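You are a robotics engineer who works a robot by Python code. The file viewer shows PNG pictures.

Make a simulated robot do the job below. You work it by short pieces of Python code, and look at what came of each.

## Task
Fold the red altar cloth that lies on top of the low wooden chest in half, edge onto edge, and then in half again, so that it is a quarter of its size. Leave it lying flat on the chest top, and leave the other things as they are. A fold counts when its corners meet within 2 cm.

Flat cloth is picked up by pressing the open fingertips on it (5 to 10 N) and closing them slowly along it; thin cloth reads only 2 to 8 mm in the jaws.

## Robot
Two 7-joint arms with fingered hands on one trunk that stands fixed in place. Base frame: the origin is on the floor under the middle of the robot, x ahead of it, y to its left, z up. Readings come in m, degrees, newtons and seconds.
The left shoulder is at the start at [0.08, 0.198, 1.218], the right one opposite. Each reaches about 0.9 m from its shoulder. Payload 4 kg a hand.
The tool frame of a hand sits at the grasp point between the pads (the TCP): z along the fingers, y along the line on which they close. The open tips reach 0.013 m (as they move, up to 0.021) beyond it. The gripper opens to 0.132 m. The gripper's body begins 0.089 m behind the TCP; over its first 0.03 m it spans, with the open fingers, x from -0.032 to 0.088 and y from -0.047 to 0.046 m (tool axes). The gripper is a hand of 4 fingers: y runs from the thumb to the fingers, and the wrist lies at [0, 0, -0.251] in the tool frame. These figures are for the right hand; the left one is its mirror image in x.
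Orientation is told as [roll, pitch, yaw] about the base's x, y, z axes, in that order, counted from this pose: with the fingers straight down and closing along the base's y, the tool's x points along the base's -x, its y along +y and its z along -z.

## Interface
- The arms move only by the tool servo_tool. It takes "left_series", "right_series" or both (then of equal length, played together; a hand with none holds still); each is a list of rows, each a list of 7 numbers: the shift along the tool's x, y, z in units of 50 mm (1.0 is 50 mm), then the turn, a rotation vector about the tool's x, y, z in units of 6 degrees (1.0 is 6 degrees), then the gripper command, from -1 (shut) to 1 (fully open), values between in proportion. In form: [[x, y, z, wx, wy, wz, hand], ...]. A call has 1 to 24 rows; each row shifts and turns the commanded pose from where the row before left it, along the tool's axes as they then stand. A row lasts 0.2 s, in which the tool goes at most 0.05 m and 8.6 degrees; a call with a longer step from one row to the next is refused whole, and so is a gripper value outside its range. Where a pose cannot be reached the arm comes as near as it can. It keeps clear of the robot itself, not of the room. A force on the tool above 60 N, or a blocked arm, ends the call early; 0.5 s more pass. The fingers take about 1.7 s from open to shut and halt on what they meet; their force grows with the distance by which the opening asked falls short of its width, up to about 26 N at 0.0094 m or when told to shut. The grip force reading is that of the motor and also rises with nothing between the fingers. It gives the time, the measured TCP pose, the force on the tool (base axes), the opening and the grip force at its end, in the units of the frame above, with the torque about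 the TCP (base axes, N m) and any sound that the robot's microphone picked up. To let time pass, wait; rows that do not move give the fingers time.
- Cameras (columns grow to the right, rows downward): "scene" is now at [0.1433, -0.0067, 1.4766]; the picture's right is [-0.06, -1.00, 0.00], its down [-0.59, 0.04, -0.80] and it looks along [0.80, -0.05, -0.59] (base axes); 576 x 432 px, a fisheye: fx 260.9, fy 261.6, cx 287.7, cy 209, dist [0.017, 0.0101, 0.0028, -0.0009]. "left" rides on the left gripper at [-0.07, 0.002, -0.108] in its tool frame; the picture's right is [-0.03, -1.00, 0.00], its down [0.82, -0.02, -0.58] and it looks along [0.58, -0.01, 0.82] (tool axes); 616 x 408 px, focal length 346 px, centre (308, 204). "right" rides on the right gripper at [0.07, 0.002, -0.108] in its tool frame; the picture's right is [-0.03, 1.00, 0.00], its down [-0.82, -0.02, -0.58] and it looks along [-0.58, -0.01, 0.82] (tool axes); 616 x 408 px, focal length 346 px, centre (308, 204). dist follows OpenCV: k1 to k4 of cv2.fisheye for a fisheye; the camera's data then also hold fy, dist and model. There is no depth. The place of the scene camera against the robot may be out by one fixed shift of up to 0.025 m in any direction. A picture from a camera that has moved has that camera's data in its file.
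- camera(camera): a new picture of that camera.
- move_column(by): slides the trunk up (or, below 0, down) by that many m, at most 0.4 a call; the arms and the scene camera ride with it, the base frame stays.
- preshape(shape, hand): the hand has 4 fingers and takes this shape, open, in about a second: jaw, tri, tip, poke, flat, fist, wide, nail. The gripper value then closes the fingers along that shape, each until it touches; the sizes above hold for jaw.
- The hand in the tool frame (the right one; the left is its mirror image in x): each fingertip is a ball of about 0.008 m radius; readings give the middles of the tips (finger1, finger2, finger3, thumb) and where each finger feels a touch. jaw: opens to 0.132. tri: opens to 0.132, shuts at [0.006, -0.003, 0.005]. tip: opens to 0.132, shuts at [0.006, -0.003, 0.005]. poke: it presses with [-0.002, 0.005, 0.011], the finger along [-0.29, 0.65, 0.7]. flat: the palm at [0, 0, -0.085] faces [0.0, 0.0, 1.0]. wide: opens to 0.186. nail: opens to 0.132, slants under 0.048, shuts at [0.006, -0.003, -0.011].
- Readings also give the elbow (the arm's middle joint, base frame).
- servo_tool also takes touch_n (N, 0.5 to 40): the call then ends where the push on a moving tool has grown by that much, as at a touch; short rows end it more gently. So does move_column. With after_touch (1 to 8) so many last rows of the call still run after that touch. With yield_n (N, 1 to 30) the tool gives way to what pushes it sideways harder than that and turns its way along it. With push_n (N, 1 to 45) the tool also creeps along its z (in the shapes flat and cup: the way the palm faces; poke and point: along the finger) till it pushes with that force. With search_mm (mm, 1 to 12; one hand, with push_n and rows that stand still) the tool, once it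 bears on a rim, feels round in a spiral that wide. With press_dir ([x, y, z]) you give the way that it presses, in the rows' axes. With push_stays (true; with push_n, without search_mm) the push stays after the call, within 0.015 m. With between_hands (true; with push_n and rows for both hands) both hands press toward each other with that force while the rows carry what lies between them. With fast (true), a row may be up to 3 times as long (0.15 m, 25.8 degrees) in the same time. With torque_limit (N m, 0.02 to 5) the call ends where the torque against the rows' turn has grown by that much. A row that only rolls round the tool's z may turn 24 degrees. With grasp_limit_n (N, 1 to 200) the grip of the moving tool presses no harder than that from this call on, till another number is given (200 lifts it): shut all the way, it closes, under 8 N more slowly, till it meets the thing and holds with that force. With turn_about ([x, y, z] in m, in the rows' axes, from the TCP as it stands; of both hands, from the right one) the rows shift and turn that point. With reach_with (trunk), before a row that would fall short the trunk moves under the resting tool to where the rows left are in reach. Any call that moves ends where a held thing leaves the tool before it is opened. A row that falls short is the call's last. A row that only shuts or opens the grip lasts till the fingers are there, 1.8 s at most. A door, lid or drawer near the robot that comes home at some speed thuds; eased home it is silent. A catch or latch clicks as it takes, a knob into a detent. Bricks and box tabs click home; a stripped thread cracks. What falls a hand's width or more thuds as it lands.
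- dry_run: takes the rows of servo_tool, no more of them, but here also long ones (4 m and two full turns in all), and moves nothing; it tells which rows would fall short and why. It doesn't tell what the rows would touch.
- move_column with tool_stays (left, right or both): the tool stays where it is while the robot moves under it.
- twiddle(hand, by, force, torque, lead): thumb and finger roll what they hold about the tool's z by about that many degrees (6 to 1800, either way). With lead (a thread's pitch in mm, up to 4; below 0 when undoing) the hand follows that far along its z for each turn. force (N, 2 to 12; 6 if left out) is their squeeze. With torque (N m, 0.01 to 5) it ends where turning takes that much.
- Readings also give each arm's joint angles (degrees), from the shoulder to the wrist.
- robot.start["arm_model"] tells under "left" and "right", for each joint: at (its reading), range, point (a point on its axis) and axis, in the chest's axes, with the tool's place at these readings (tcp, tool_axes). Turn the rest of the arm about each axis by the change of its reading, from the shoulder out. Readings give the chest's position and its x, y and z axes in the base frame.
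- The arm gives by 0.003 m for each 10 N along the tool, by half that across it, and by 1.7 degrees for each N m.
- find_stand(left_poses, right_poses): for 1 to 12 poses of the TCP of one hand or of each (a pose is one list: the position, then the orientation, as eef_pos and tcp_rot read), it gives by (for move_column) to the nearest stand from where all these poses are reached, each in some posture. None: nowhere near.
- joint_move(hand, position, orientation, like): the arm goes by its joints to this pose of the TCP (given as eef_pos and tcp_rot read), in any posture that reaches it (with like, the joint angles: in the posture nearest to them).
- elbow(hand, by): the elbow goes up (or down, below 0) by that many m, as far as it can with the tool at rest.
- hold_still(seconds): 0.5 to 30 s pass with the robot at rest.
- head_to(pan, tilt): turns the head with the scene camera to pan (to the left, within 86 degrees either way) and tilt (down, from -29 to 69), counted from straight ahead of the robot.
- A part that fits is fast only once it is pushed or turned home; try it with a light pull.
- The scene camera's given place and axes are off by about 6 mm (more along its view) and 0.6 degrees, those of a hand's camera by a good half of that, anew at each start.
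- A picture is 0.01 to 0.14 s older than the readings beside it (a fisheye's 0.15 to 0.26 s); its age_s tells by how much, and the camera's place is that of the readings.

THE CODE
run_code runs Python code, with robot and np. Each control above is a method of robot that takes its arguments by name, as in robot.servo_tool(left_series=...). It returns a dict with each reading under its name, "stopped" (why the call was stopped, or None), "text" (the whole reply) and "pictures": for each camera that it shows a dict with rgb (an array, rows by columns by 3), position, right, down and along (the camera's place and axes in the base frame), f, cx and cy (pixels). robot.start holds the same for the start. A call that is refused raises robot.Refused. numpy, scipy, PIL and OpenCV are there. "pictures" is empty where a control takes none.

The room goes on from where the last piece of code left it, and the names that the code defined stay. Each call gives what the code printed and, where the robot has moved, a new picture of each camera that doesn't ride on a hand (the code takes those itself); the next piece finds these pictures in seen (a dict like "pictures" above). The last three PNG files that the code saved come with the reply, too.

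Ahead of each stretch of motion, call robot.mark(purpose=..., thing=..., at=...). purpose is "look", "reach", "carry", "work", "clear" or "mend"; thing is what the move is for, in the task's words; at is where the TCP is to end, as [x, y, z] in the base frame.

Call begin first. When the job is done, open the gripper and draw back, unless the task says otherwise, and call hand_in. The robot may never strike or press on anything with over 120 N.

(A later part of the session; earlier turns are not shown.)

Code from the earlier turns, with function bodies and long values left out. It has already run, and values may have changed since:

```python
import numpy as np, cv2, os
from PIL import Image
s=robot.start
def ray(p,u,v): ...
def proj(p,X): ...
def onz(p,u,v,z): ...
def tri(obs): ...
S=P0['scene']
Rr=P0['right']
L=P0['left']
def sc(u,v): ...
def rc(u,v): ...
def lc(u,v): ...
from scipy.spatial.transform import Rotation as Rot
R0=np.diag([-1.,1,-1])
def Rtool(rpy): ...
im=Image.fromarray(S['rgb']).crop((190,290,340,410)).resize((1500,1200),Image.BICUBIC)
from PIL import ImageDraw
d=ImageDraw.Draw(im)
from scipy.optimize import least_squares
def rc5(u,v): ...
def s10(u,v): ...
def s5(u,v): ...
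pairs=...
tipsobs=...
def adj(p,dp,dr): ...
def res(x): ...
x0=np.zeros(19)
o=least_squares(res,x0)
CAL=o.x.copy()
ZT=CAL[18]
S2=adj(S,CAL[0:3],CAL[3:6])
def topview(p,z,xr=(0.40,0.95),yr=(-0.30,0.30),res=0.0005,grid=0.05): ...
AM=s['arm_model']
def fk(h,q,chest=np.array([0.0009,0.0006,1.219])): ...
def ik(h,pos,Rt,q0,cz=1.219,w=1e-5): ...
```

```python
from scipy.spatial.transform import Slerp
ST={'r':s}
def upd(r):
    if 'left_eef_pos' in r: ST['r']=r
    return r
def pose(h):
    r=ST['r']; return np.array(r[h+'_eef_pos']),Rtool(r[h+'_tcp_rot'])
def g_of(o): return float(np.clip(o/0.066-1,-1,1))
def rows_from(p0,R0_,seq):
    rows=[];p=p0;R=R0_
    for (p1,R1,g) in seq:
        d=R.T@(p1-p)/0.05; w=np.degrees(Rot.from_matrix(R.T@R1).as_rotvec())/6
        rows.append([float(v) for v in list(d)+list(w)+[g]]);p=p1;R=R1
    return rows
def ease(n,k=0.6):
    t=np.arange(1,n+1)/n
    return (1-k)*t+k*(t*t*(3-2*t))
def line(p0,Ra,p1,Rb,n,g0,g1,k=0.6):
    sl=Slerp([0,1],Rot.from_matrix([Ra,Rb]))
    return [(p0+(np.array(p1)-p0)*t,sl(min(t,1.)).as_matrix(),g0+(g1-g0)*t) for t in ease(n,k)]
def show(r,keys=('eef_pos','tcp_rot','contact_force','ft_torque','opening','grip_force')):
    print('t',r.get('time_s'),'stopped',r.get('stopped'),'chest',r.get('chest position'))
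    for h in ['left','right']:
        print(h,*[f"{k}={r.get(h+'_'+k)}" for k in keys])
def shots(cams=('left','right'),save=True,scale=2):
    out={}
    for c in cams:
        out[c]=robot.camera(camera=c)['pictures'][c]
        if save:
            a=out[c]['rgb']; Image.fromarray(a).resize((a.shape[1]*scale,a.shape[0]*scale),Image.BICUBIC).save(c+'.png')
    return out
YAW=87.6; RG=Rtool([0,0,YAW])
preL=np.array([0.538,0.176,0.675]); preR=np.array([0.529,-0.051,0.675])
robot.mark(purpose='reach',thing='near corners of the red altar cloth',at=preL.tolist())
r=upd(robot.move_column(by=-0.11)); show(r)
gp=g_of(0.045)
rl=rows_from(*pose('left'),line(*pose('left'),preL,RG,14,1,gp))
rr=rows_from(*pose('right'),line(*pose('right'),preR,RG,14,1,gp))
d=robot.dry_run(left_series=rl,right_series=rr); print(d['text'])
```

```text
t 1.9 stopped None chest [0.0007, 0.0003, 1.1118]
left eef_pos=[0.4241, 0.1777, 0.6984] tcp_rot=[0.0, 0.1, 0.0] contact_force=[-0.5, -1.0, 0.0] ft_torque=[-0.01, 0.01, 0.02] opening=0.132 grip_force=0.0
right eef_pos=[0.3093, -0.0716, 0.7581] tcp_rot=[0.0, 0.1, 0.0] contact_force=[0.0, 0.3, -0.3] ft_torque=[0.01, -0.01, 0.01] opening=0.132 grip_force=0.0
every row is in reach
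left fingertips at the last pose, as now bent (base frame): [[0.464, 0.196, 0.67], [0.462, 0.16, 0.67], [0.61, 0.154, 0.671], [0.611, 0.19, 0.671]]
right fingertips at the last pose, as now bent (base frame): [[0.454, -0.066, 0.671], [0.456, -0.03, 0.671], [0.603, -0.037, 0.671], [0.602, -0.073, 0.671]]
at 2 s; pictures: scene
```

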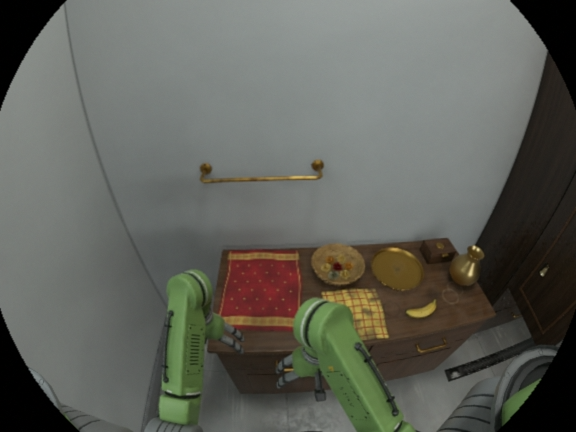

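```python
r=upd(robot.servo_tool(left_series=rl,right_series=rr)); show(r,('eef_pos','tcp_rot','contact_force','opening','fingertips','joint angles'))
P1=shots()
```

```text
t 5.7 stopped None chest [0.0028, 0.0005, 1.1121]
left eef_pos=[0.5379, 0.1752, 0.6739] tcp_rot=[-0.3, 0.2, 87.4] contact_force=[0.7, -0.1, 0.9] opening=0.0449 fingertips=[[-0.0183, 0.03, 0.0051], [0.018, 0.0303, 0.0055], [0.018, -0.0297, 0.0056], [-0.018, -0.0303, 0.0039]] joint angles=[-2.7, 12.2, 23.4, 79.3, 116.5, 152.3, -63.5]
right eef_pos=[0.5292, -0.0518, 0.6766] tcp_rot=[0.0, 0.0, 87.5] contact_force=[-0.1, 0.4, 0.0] opening=0.0433 fingertips=[[0.0179, 0.0302, 0.0064], [-0.0192, 0.0307, 0.0063], [-0.0185, -0.0297, 0.0059], [0.0178, -0.0302, 0.0053]] joint angles=[-18.1, -0.9, 64.4, 38.5, 134.7, 127.3, -24.7]
at 6 s; pictures: scene, left.png, right.png
```

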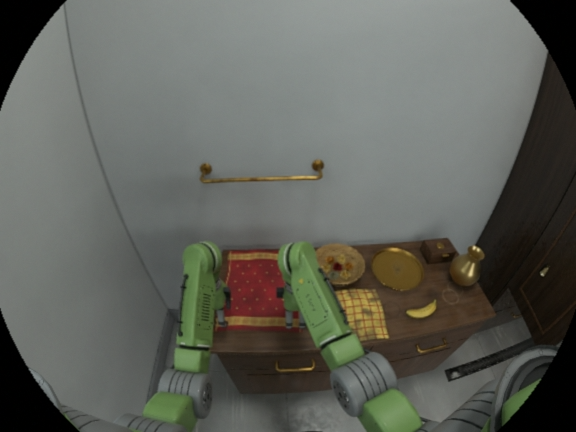

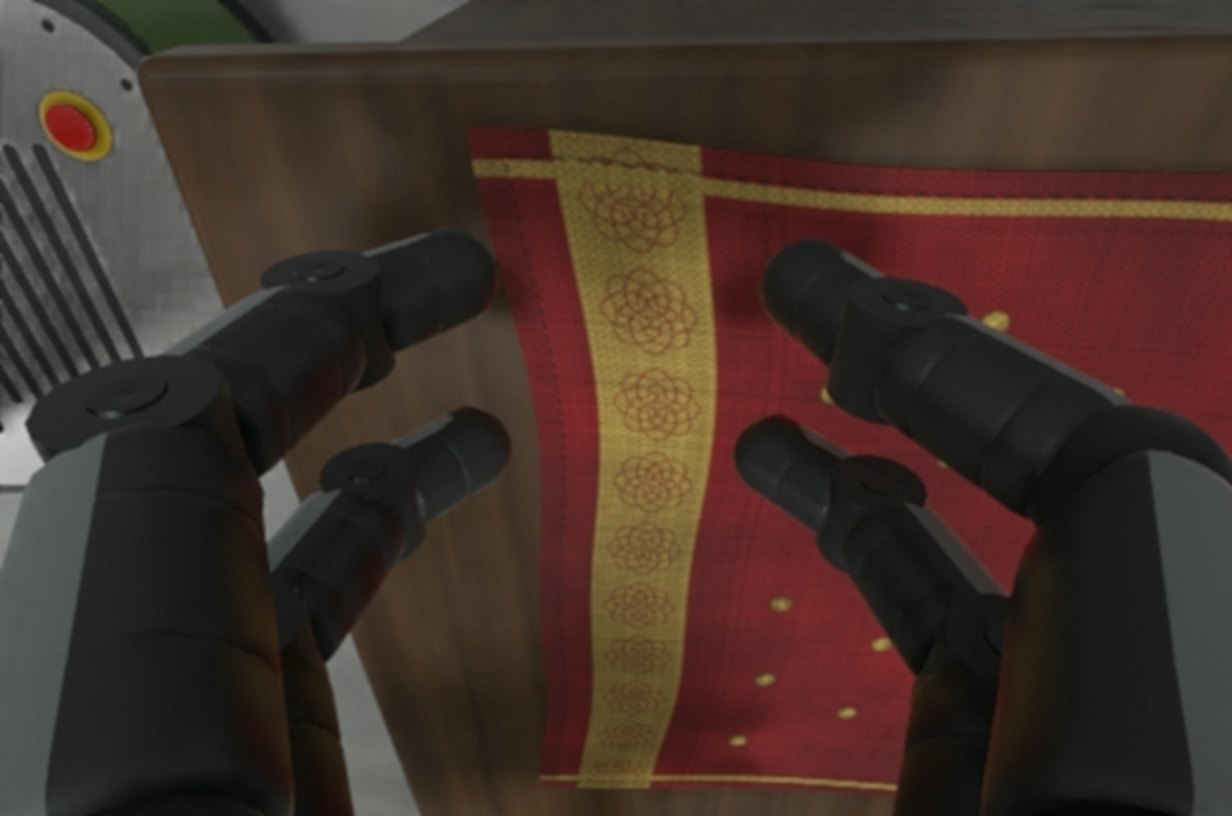

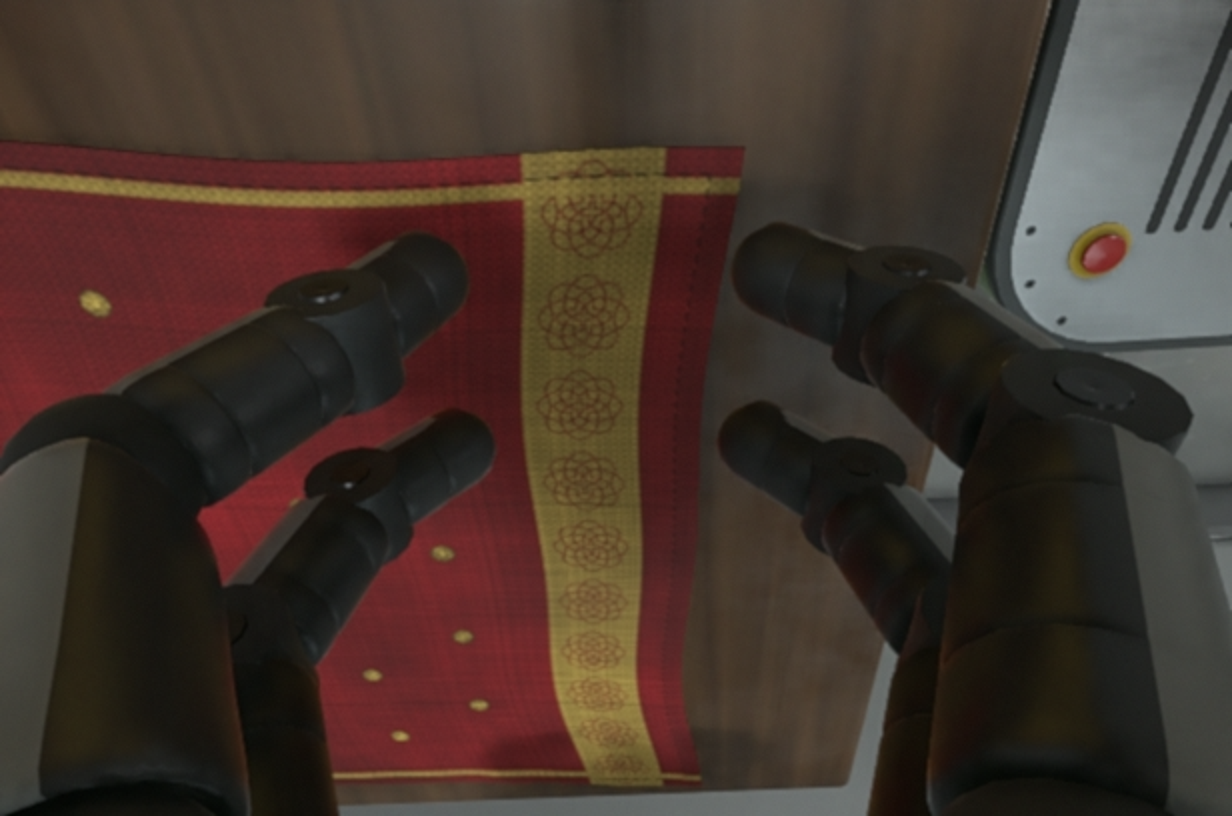

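```python
def h2(p,u,v): return (p,(u+.5)/2-.5,(v+.5)/2-.5)
A,B=P1['left'],P1['right']
for nm,a,b in [('NL',(468,128),(701,780)),('NR',(540,783),(745,147)),('band L',(550,129),(662,785)),('band L2',(700,146),(592,784)),('band R',(578,788),(667,147)),('band R2',(651,787),(521,153)),('dot',(781,604),(463,636)),('dot',(765,680),(442,553)),('dot',(995,321),(400,736))]:
    print(nm,tri([h2(A,*a),h2(B,*b)]))
Image.fromarray(topview(A,0.621,xr=(0.42,0.70),yr=(-0.12,0.24),res=0.00025,grid=0.02)).save('topL.png')
Image.fromarray(topview(B,0.621,xr=(0.42,0.70),yr=(-0.12,0.24),res=0.00025,grid=0.02)).save('topR.png')
```

```text
NL (array([0.507 , 0.2086, 0.6221]), [0.0008, 0.0008])
NR (array([ 0.4984, -0.0776,  0.6231]), [0.0002, 0.0002])
band L (array([0.5253, 0.2084, 0.6238]), [0.0008, 0.0008])
band L2 (array([0.5579, 0.2043, 0.6241]), [0.0005, 0.0005])
band R (array([ 0.516 , -0.0792,  0.6248]), [0.0001, 0.0001])
band R2 (array([ 0.5492, -0.0801,  0.6243]), [0.0004, 0.0004])
dot (array([0.5884, 0.0689, 0.6412]), [0.0003, 0.0003])
dot (array([0.5872, 0.029 , 0.6415]), [0.0001, 0.0001])
dot (array([0.6369, 0.1585, 0.6234]), [0.0004, 0.0004])
at 6 s; pictures: topL.png, topR.png
```

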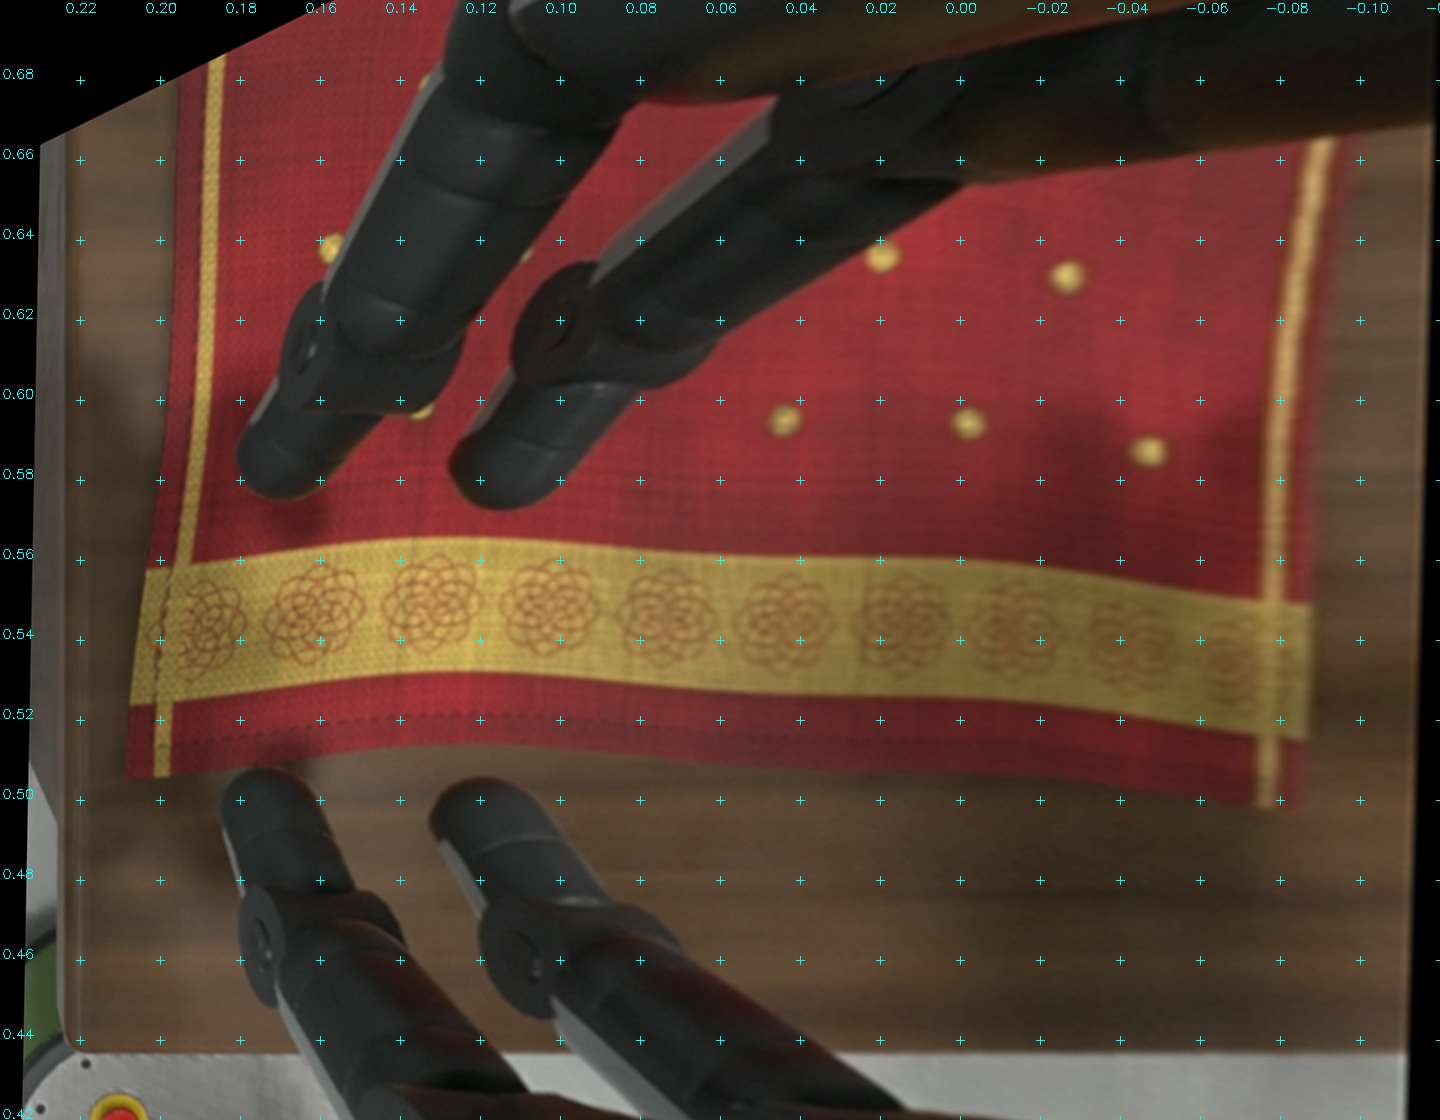

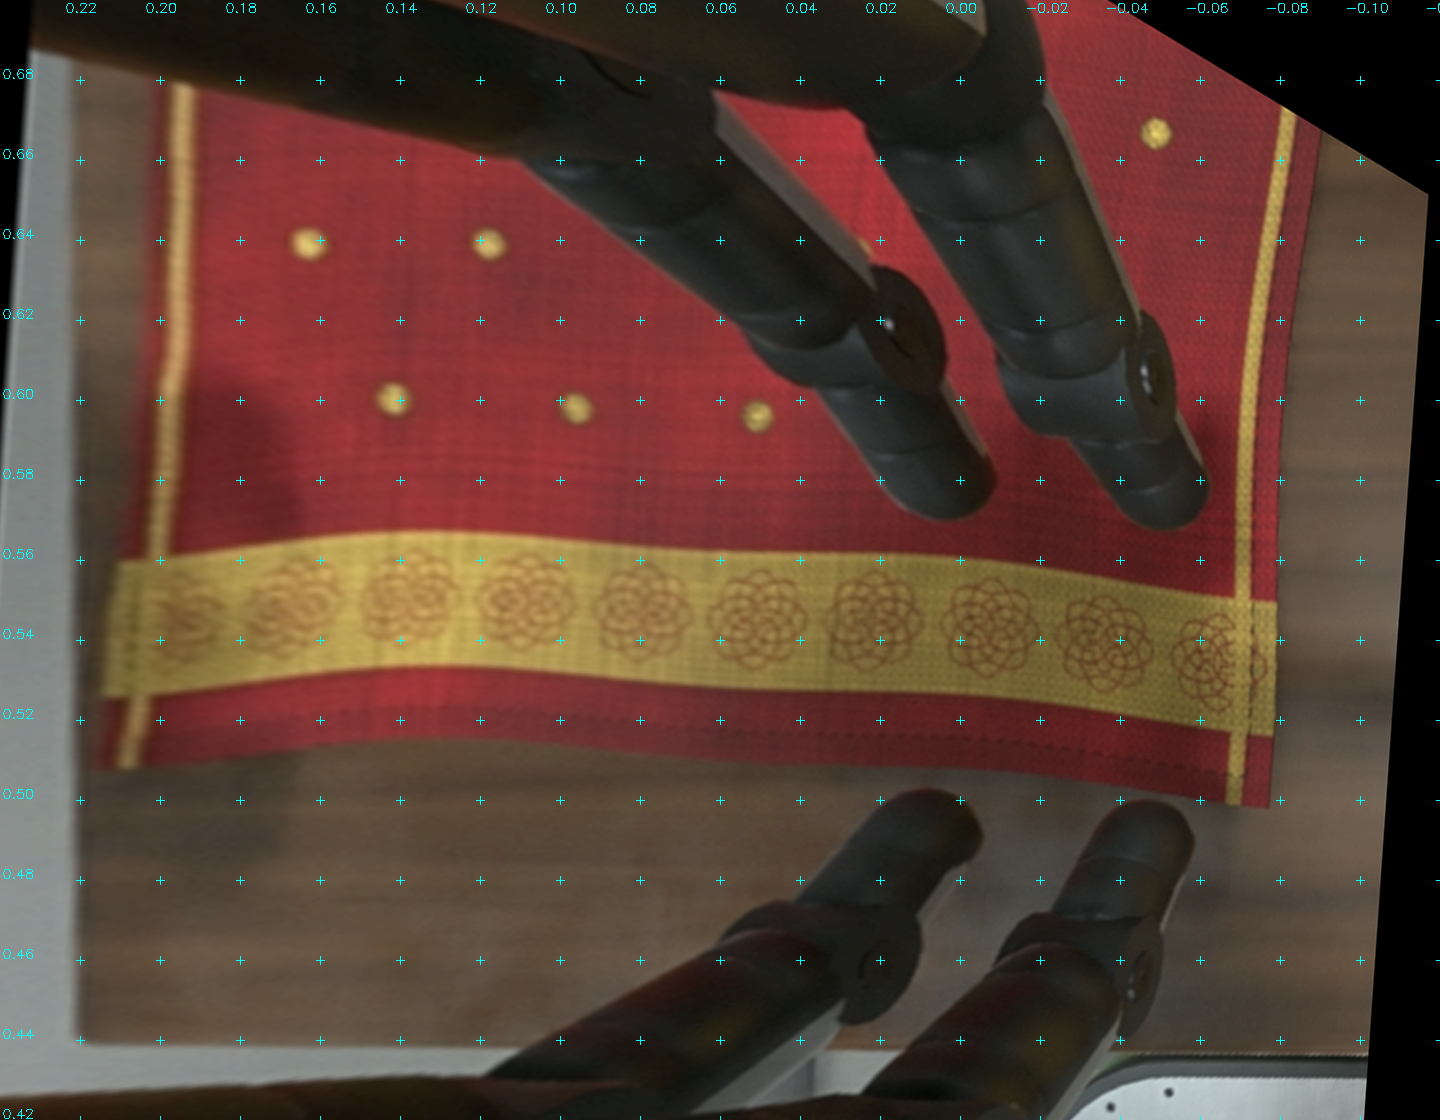

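```python
ZC=0.6235
gL=np.array([0.5425,0.176,0.641]); gR=np.array([0.5350,-0.047,0.641])
g1=g_of(0.038)
robot.mark(purpose='reach',thing='near corners of the red altar cloth',at=[0.5425,0.176,0.636])
rl=rows_from(*pose('left'),line(*pose('left'),gL,RG,5,gp,g1))
rr=rows_from(*pose('right'),line(*pose('right'),gR,RG,5,gp,g1))
r=upd(robot.servo_tool(left_series=rl,right_series=rr)); show(r)
rows=[[0,0,0,0,0,0,g1]]*2+[[0,0,0,0,0,0,float(g)] for g in np.linspace(g1,-1,11)[1:]]+[[0,0,0,0,0,0,-1]]
r=upd(robot.servo_tool(left_series=rows,right_series=rows,push_n=7)); print(r['text'])
P2=shots()
```

```text
t 7.2 stopped None chest [0.0029, 0.0006, 1.1121]
left eef_pos=[0.5412, 0.176, 0.6413] tcp_rot=[0.2, -0.1, 88.0] contact_force=[0.5, 0.8, -0.8] ft_torque=[0.0, -0.01, -0.01] opening=0.0363 grip_force=0.1
right eef_pos=[0.5356, -0.0459, 0.6417] tcp_rot=[0.0, 0.0, 87.5] contact_force=[0.0, 0.1, 0.4] ft_torque=[0.0, 0.01, 0.0] opening=0.0367 grip_force=0.0
time_s: 11.6
left_eef_pos: [0.5423, 0.1768, 0.6334]
left_tcp_rot: [-0.1, -0.2, 87.9]
left_contact_force: [0.4, -0.6, 6.3]
left_mean force: [0.24, 0.0, 5.5]
left_ft_torque: [0.0, -0.08, -0.02]
left_opening: 0.0082
left_grip_force: 26.0
left_shape: jaw
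left_fingertips: [[-0.0181, 0.0065, 0.0034], [0.0185, 0.0079, 0.0027], [0.0178, -0.0083, 0.0018], [-0.0179, -0.0084, 0.0024]]
left_joint angles: [-2.8, 15.5, 14.5, 78.5, 126.8, 138.7, -52.4]
left_elbow: [0.24, 0.1895, 0.8207]
right_eef_pos: [0.5353, -0.0462, 0.632]
right_tcp_rot: [-0.4, 0.0, 87.5]
right_contact_force: [-0.6, 1.5, 8.9]
right_mean force: [0.16, -0.06, 5.53]
right_ft_torque: [-0.08, -0.04, -0.02]
right_opening: 0.0109
right_grip_force: 26.2
right_shape: jaw
right_fingertips: [[0.0186, 0.0071, 0.0029], [-0.0177, 0.0075, 0.0029], [-0.0176, -0.0071, 0.0033], [0.0174, -0.0091, 0.0032]]
right_joint angles: [-18.4, 3.0, 54.9, 38.6, 139.9, 118.4, -19.1]
right_elbow: [0.2393, -0.1401, 0.8864]
left joints allow a turn about the tool's z of: [120.0, -220.0]
right joints allow a turn about the tool's z of: [200.0, -160.0]
trunk travel left (down, up): [-0.521, 0.319]
chest position: [0.0006, 0.0005, 1.1125]
chest axes: [[1.0, 0.0, -0.0009], [0.0, 1.0, -0.0002], [0.0009, 0.0002, 1.0]]
head pan, tilt: [-3.5, 36.4]
at 12 s; pictures: scene, left.png, right.png
```

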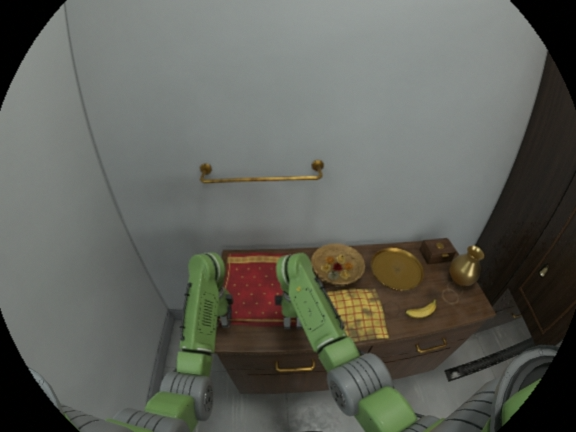

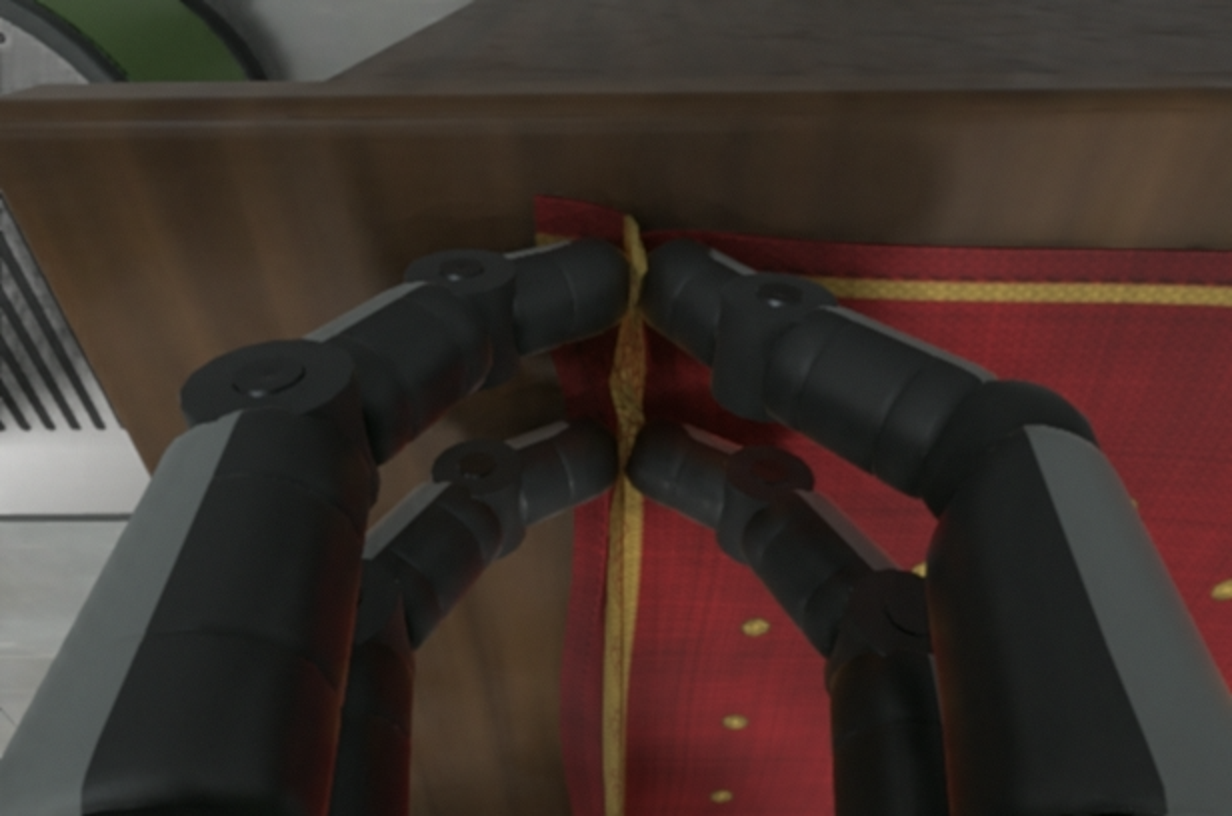

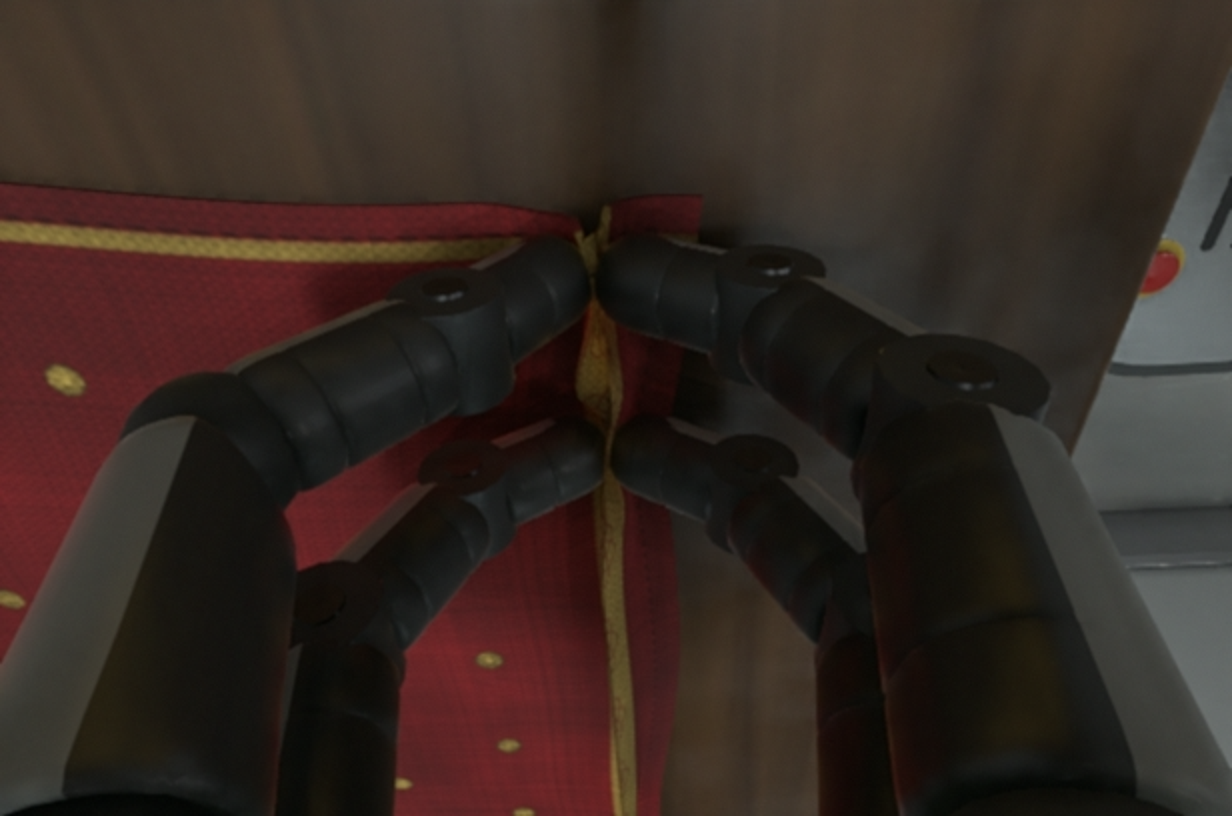

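```python
from scipy.interpolate import CubicSpline, PchipInterpolator
def curve(pts,n,k=0.6):
    pts=np.array(pts,float); d=np.r_[0,np.cumsum(np.linalg.norm(np.diff(pts[:,:3],axis=0),axis=1)+1e-6)]
    cs=PchipInterpolator(d/d[-1],pts); return cs(ease(n,k))
ax=np.array([np.cos(np.radians(-2.0)),np.sin(np.radians(-2.0)),0])
ser={}
for h in ['left','right']:
    p,R=pose(h)
    pts=[p,p-0.004*ax+[0,0,0.015],p-0.04*ax+[0,0,0.038],np.r_[(p-0.178*ax)[:2],0.690]]
    ser[h]=rows_from(p,R,[(q,RG,-1) for q in curve(pts,14)])
    if h=='left': at=pts[-1]
d=robot.dry_run(left_series=ser['left'],right_series=ser['right']); print(d['text'])
if 'every row is in reach' in d['text']:
    robot.mark(purpose='work',thing='red altar cloth, first fold: lift the near edge and draw the cloth into reach',at=at.tolist())
    r=upd(robot.servo_tool(left_series=ser['left'],right_series=ser['right'])); show(r)
    P3=shots(('left','right'))
    P3['scene']=robot.camera(camera='scene')['pictures']['scene']
    def scal(p): return adj(p,CAL[0:3],CAL[3:6])
    Image.fromarray(topview(scal(P3['scene']),ZC,xr=(0.35,0.90))).save('topS.png')
```

```text
every row is in reach
left fingertips at the last pose, as now bent (base frame): [[0.358, 0.201, 0.684], [0.355, 0.165, 0.684], [0.371, 0.164, 0.684], [0.374, 0.2, 0.684]]
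right fingertips at the last pose, as now bent (base frame): [[0.349, -0.059, 0.685], [0.35, -0.023, 0.684], [0.365, -0.024, 0.684], [0.365, -0.06, 0.684]]
t 14.9 stopped None chest [0.0004, 0.0005, 1.1124]
left eef_pos=[0.3643, 0.1822, 0.6867] tcp_rot=[0.4, -0.2, 87.4] contact_force=[-0.5, 0.1, 0.2] ft_torque=[0.02, 0.04, 0.03] opening=0.0081 grip_force=25.8
right eef_pos=[0.3581, -0.0397, 0.6882] tcp_rot=[0.5, 0.0, 88.0] contact_force=[0.3, 0.2, -0.3] ft_torque=[-0.02, 0.0, 0.0] opening=0.0109 grip_force=26.3
at 16 s; pictures: scene, left.png, right.png, topS.png
```

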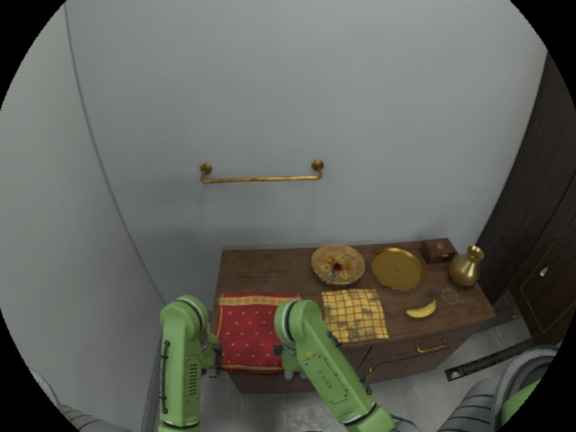

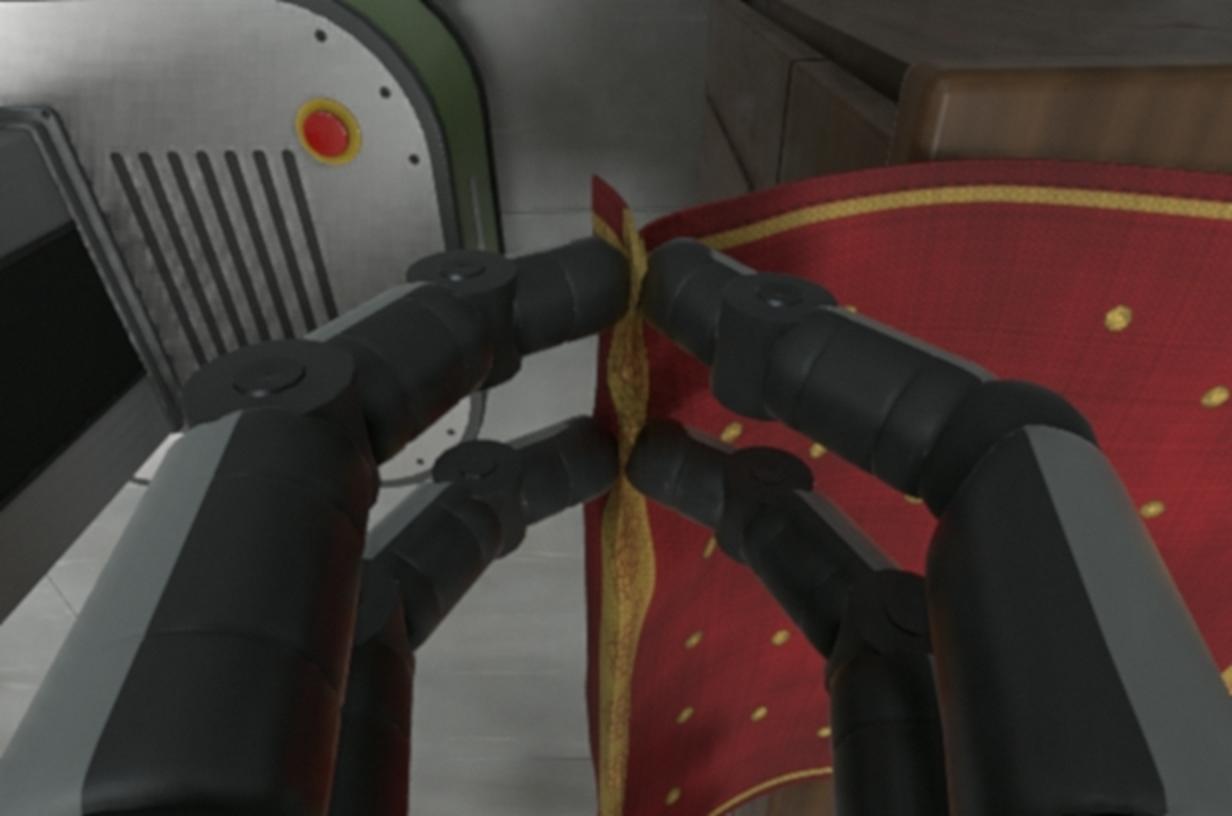

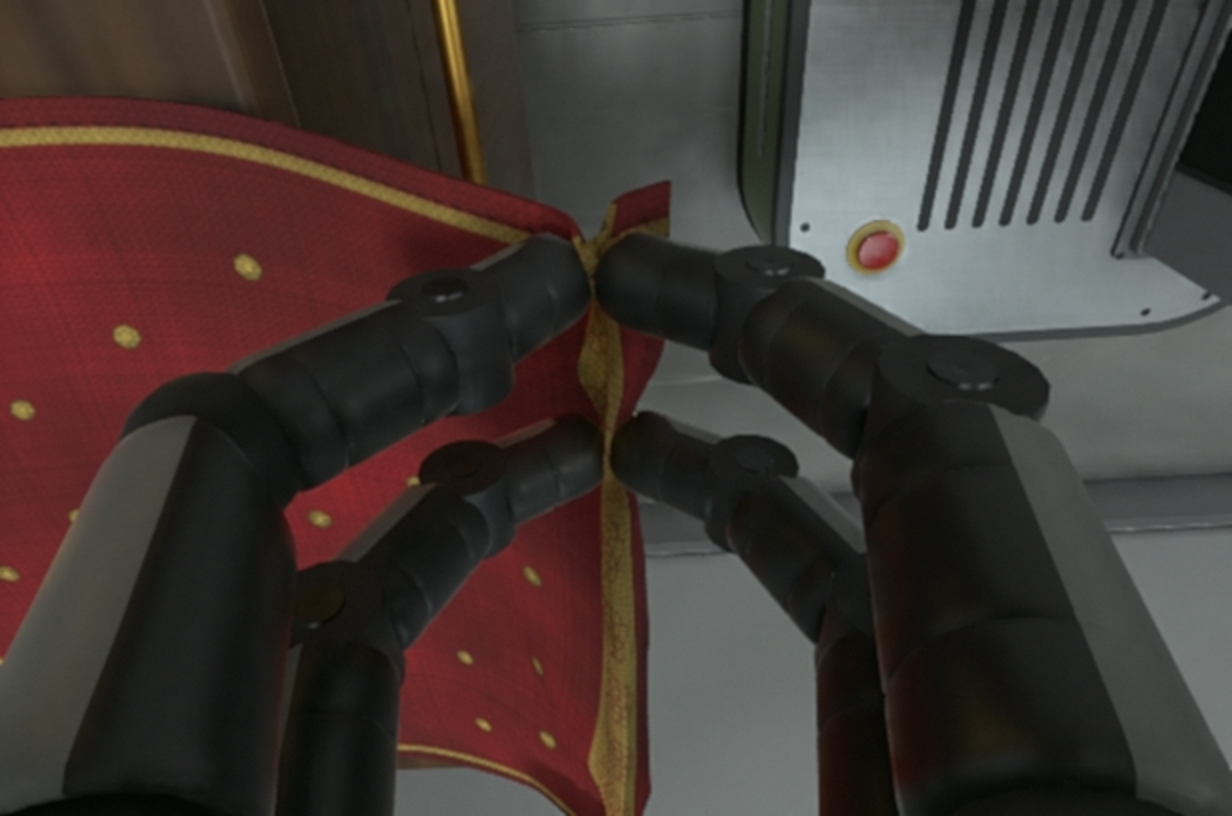

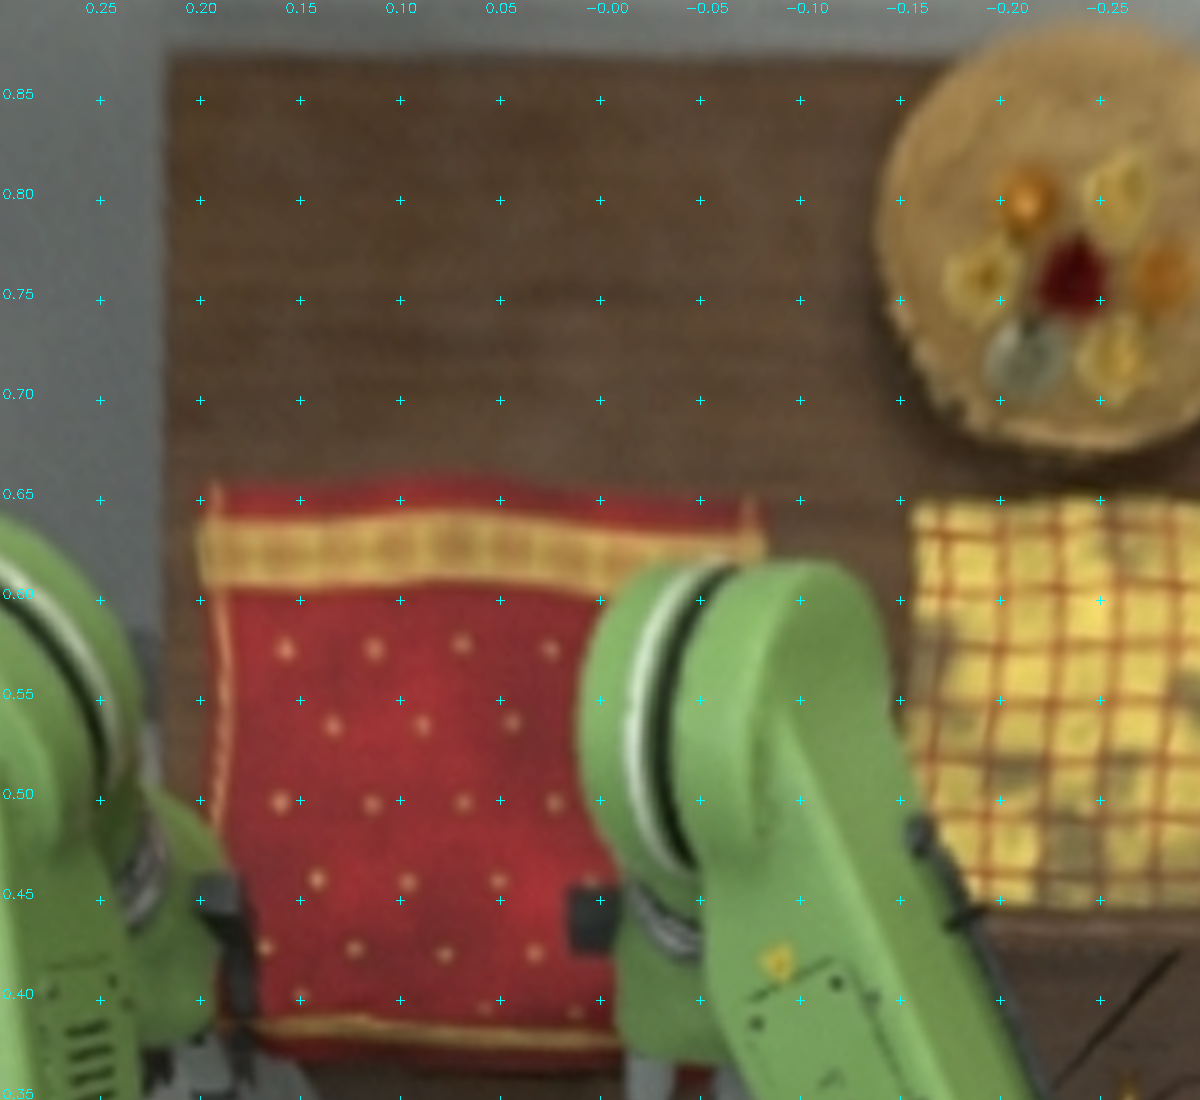

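```python
ser={}
for h,dx,y1 in [('left',0.003,0.171),('right',-0.003,-0.051)]:
    p,R=pose(h)
    f=lambda t:p[1]+(y1-p[1])*t
    pts=[p,[0.405+dx,f(0.15),0.730],[0.47+dx,f(0.45),0.752],[0.53+dx,f(0.8),0.718],[0.578+dx,y1,0.675]]
    ser[h]=rows_from(p,R,[(q,Rtool([0,0,88.2]),-1) for q in curve(pts,20)])
    if h=='left': at=pts[-1]
d=robot.dry_run(left_series=ser['left'],right_series=ser['right']); print(d['text'])
if 'every row is in reach' in d['text']:
    robot.mark(purpose='work',thing='red altar cloth, first fold: near edge over onto the far edge',at=[0.615,0.171,0.645])
    r=upd(robot.servo_tool(left_series=ser['left'],right_series=ser['right'])); show(r)
    P4=shots(('left','right'))
    P4['scene']=robot.camera(camera='scene')['pictures']['scene']
    Image.fromarray(topview(scal(P4['scene']),ZC,xr=(0.35,0.90))).save('topS.png')
```

```text
every row is in reach
left fingertips at the last pose, as now bent (base frame): [[0.574, 0.19, 0.672], [0.572, 0.154, 0.673], [0.588, 0.153, 0.673], [0.59, 0.189, 0.673]]
right fingertips at the last pose, as now bent (base frame): [[0.566, -0.071, 0.673], [0.566, -0.035, 0.672], [0.581, -0.036, 0.672], [0.582, -0.072, 0.672]]
t 20.0 stopped None chest [0.0036, 0.0004, 1.1115]
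left eef_pos=[0.5813, 0.1712, 0.6761] tcp_rot=[0.0, 0.5, 88.4] contact_force=[-0.4, -0.8, 0.3] ft_torque=[0.03, 0.01, 0.01] opening=0.0081 grip_force=26.1
right eef_pos=[0.5745, -0.0518, 0.6756] tcp_rot=[0.0, 0.2, 88.0] contact_force=[0.2, 0.7, -0.5] ft_torque=[0.01, 0.03, 0.01] opening=0.0109 grip_force=26.6
at 21 s; pictures: scene, left.png, right.png, topS.png
```

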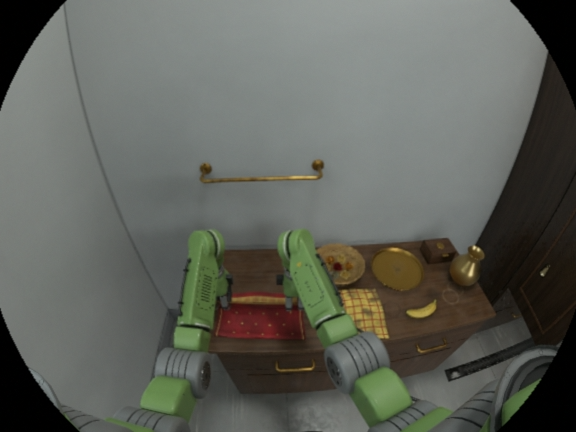

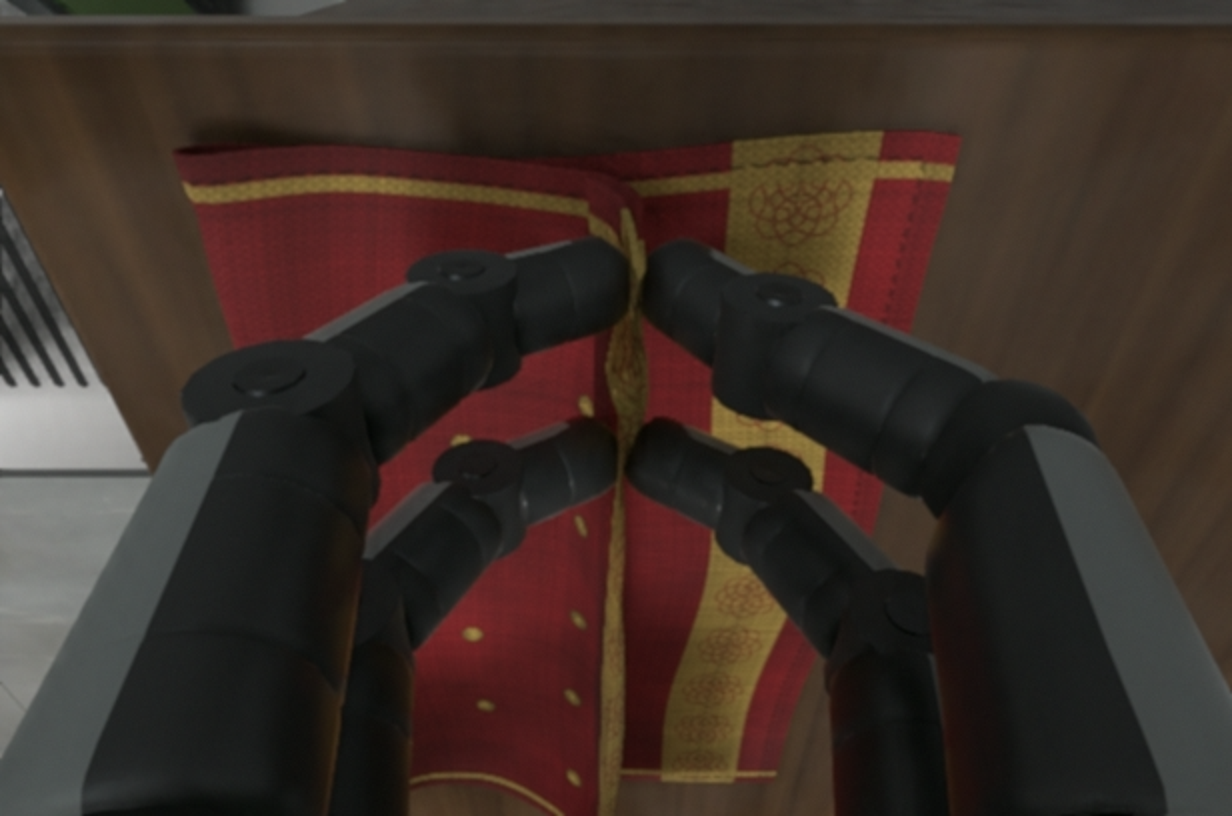

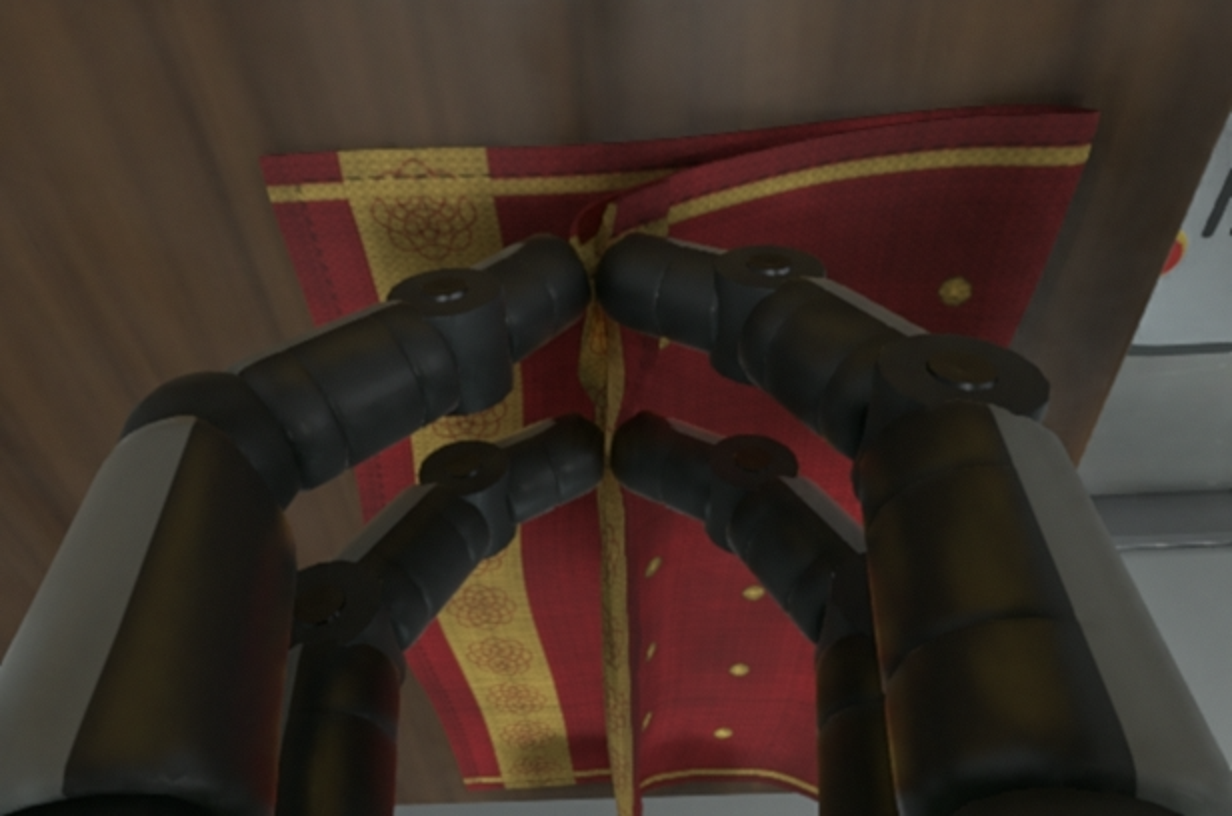

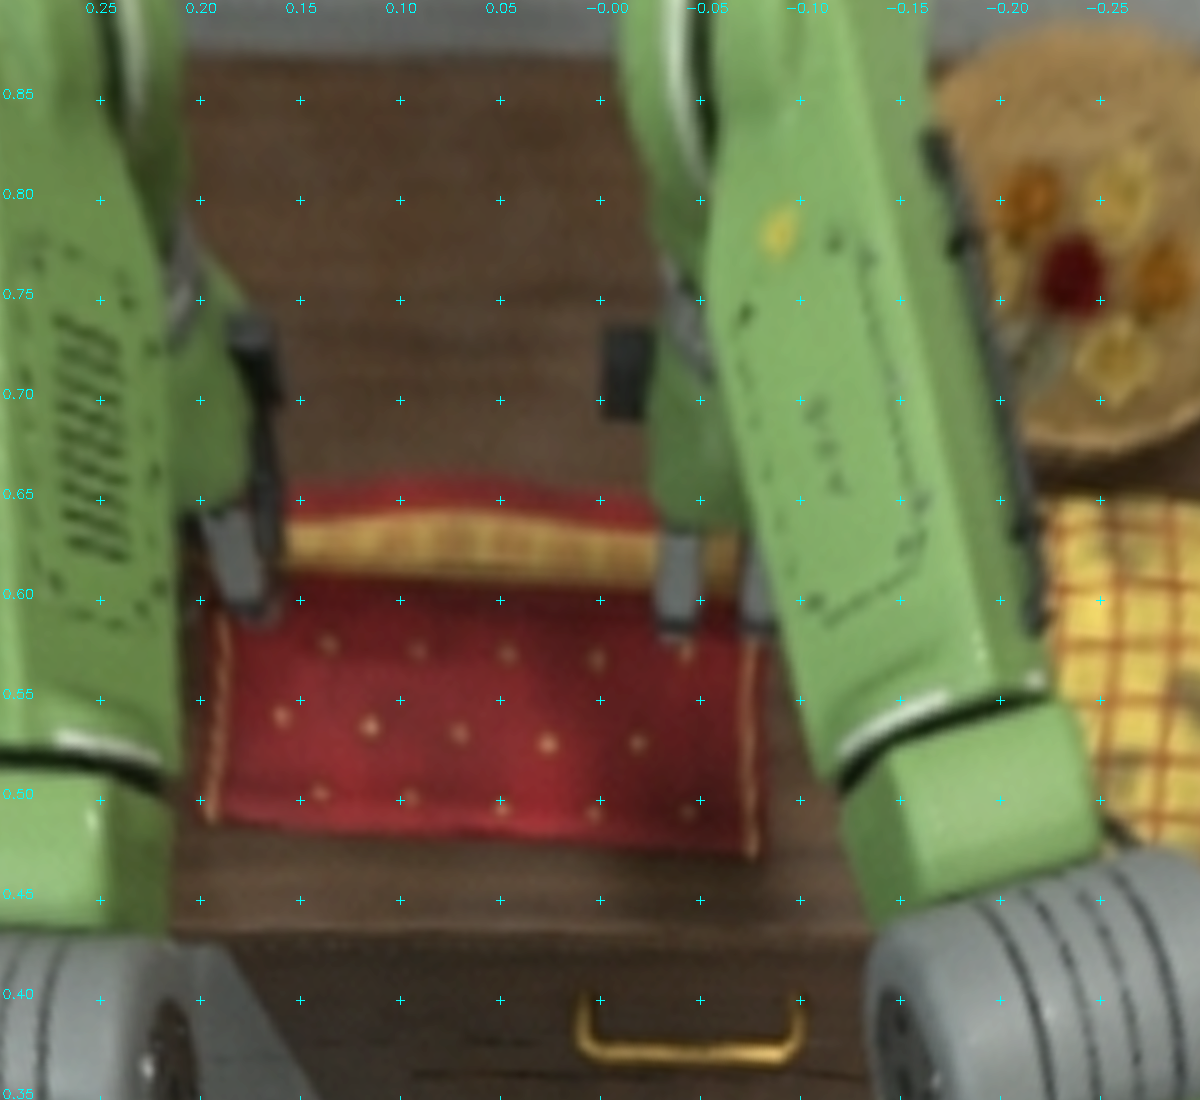

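```python
A,B=P4['left'],P4['right']
print('FL',tri([h2(A,962,136),h2(B,466,785)]),onz(*h2(A,962,136),ZC))
print('FR',tri([h2(A,774,780),h2(B,260,157)]),onz(*h2(B,260,157),ZC))
for z in [0.6235,0.628,0.633]:
    print(z,'crease L',onz(*h2(A,174,152),z),'crease R',onz(*h2(B,1100,112),z))
Sx=scal(P4['scene'])
def fromtop(p,c,r,xr1=0.90,yr1=0.30,res=0.0005,z=ZC):
    uv=proj(p,np.array([xr1-r*res,yr1-c*res,z]))[0]; return (p,uv[0],uv[1])
print('stripe end L',tri([h2(A,187,192),fromtop(Sx,211,818)]))
print('stripe end R',tri([h2(B,1088,155),fromtop(Sx,753,852)]))
Image.fromarray(A['rgb']).crop((60,40,400,160)).resize((1700,600),Image.BICUBIC).point(lambda v:min(255,int(v*1.8))).save('l.png')
Image.fromarray(B['rgb']).crop((240,30,580,150)).resize((1700,600),Image.BICUBIC).point(lambda v:min(255,int(v*1.8))).save('r.png')
```

```text
FL (array([0.6603, 0.2017, 0.622 ]), [0.0002, 0.0002]) [0.6594 0.2021 0.6235]
FR (array([ 0.6544, -0.0847,  0.6238]), [0.0001, 0.0001]) [ 0.6544 -0.0846  0.6235]
0.6235 crease L [0.4818 0.199  0.6235] crease R [ 0.4679 -0.0835  0.6235]
0.628 crease L [0.4846 0.2002 0.628 ] crease R [ 0.4708 -0.0846  0.628 ]
0.633 crease L [0.4877 0.2016 0.633 ] crease R [ 0.474  -0.0859  0.633 ]
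stripe end L (array([0.4868, 0.1925, 0.632 ]), [0.0002, 0.0002])
stripe end R (array([ 0.4713, -0.076 ,  0.6294]), [0.0001, 0.0001])
at 21 s; pictures: l.png, r.png
```

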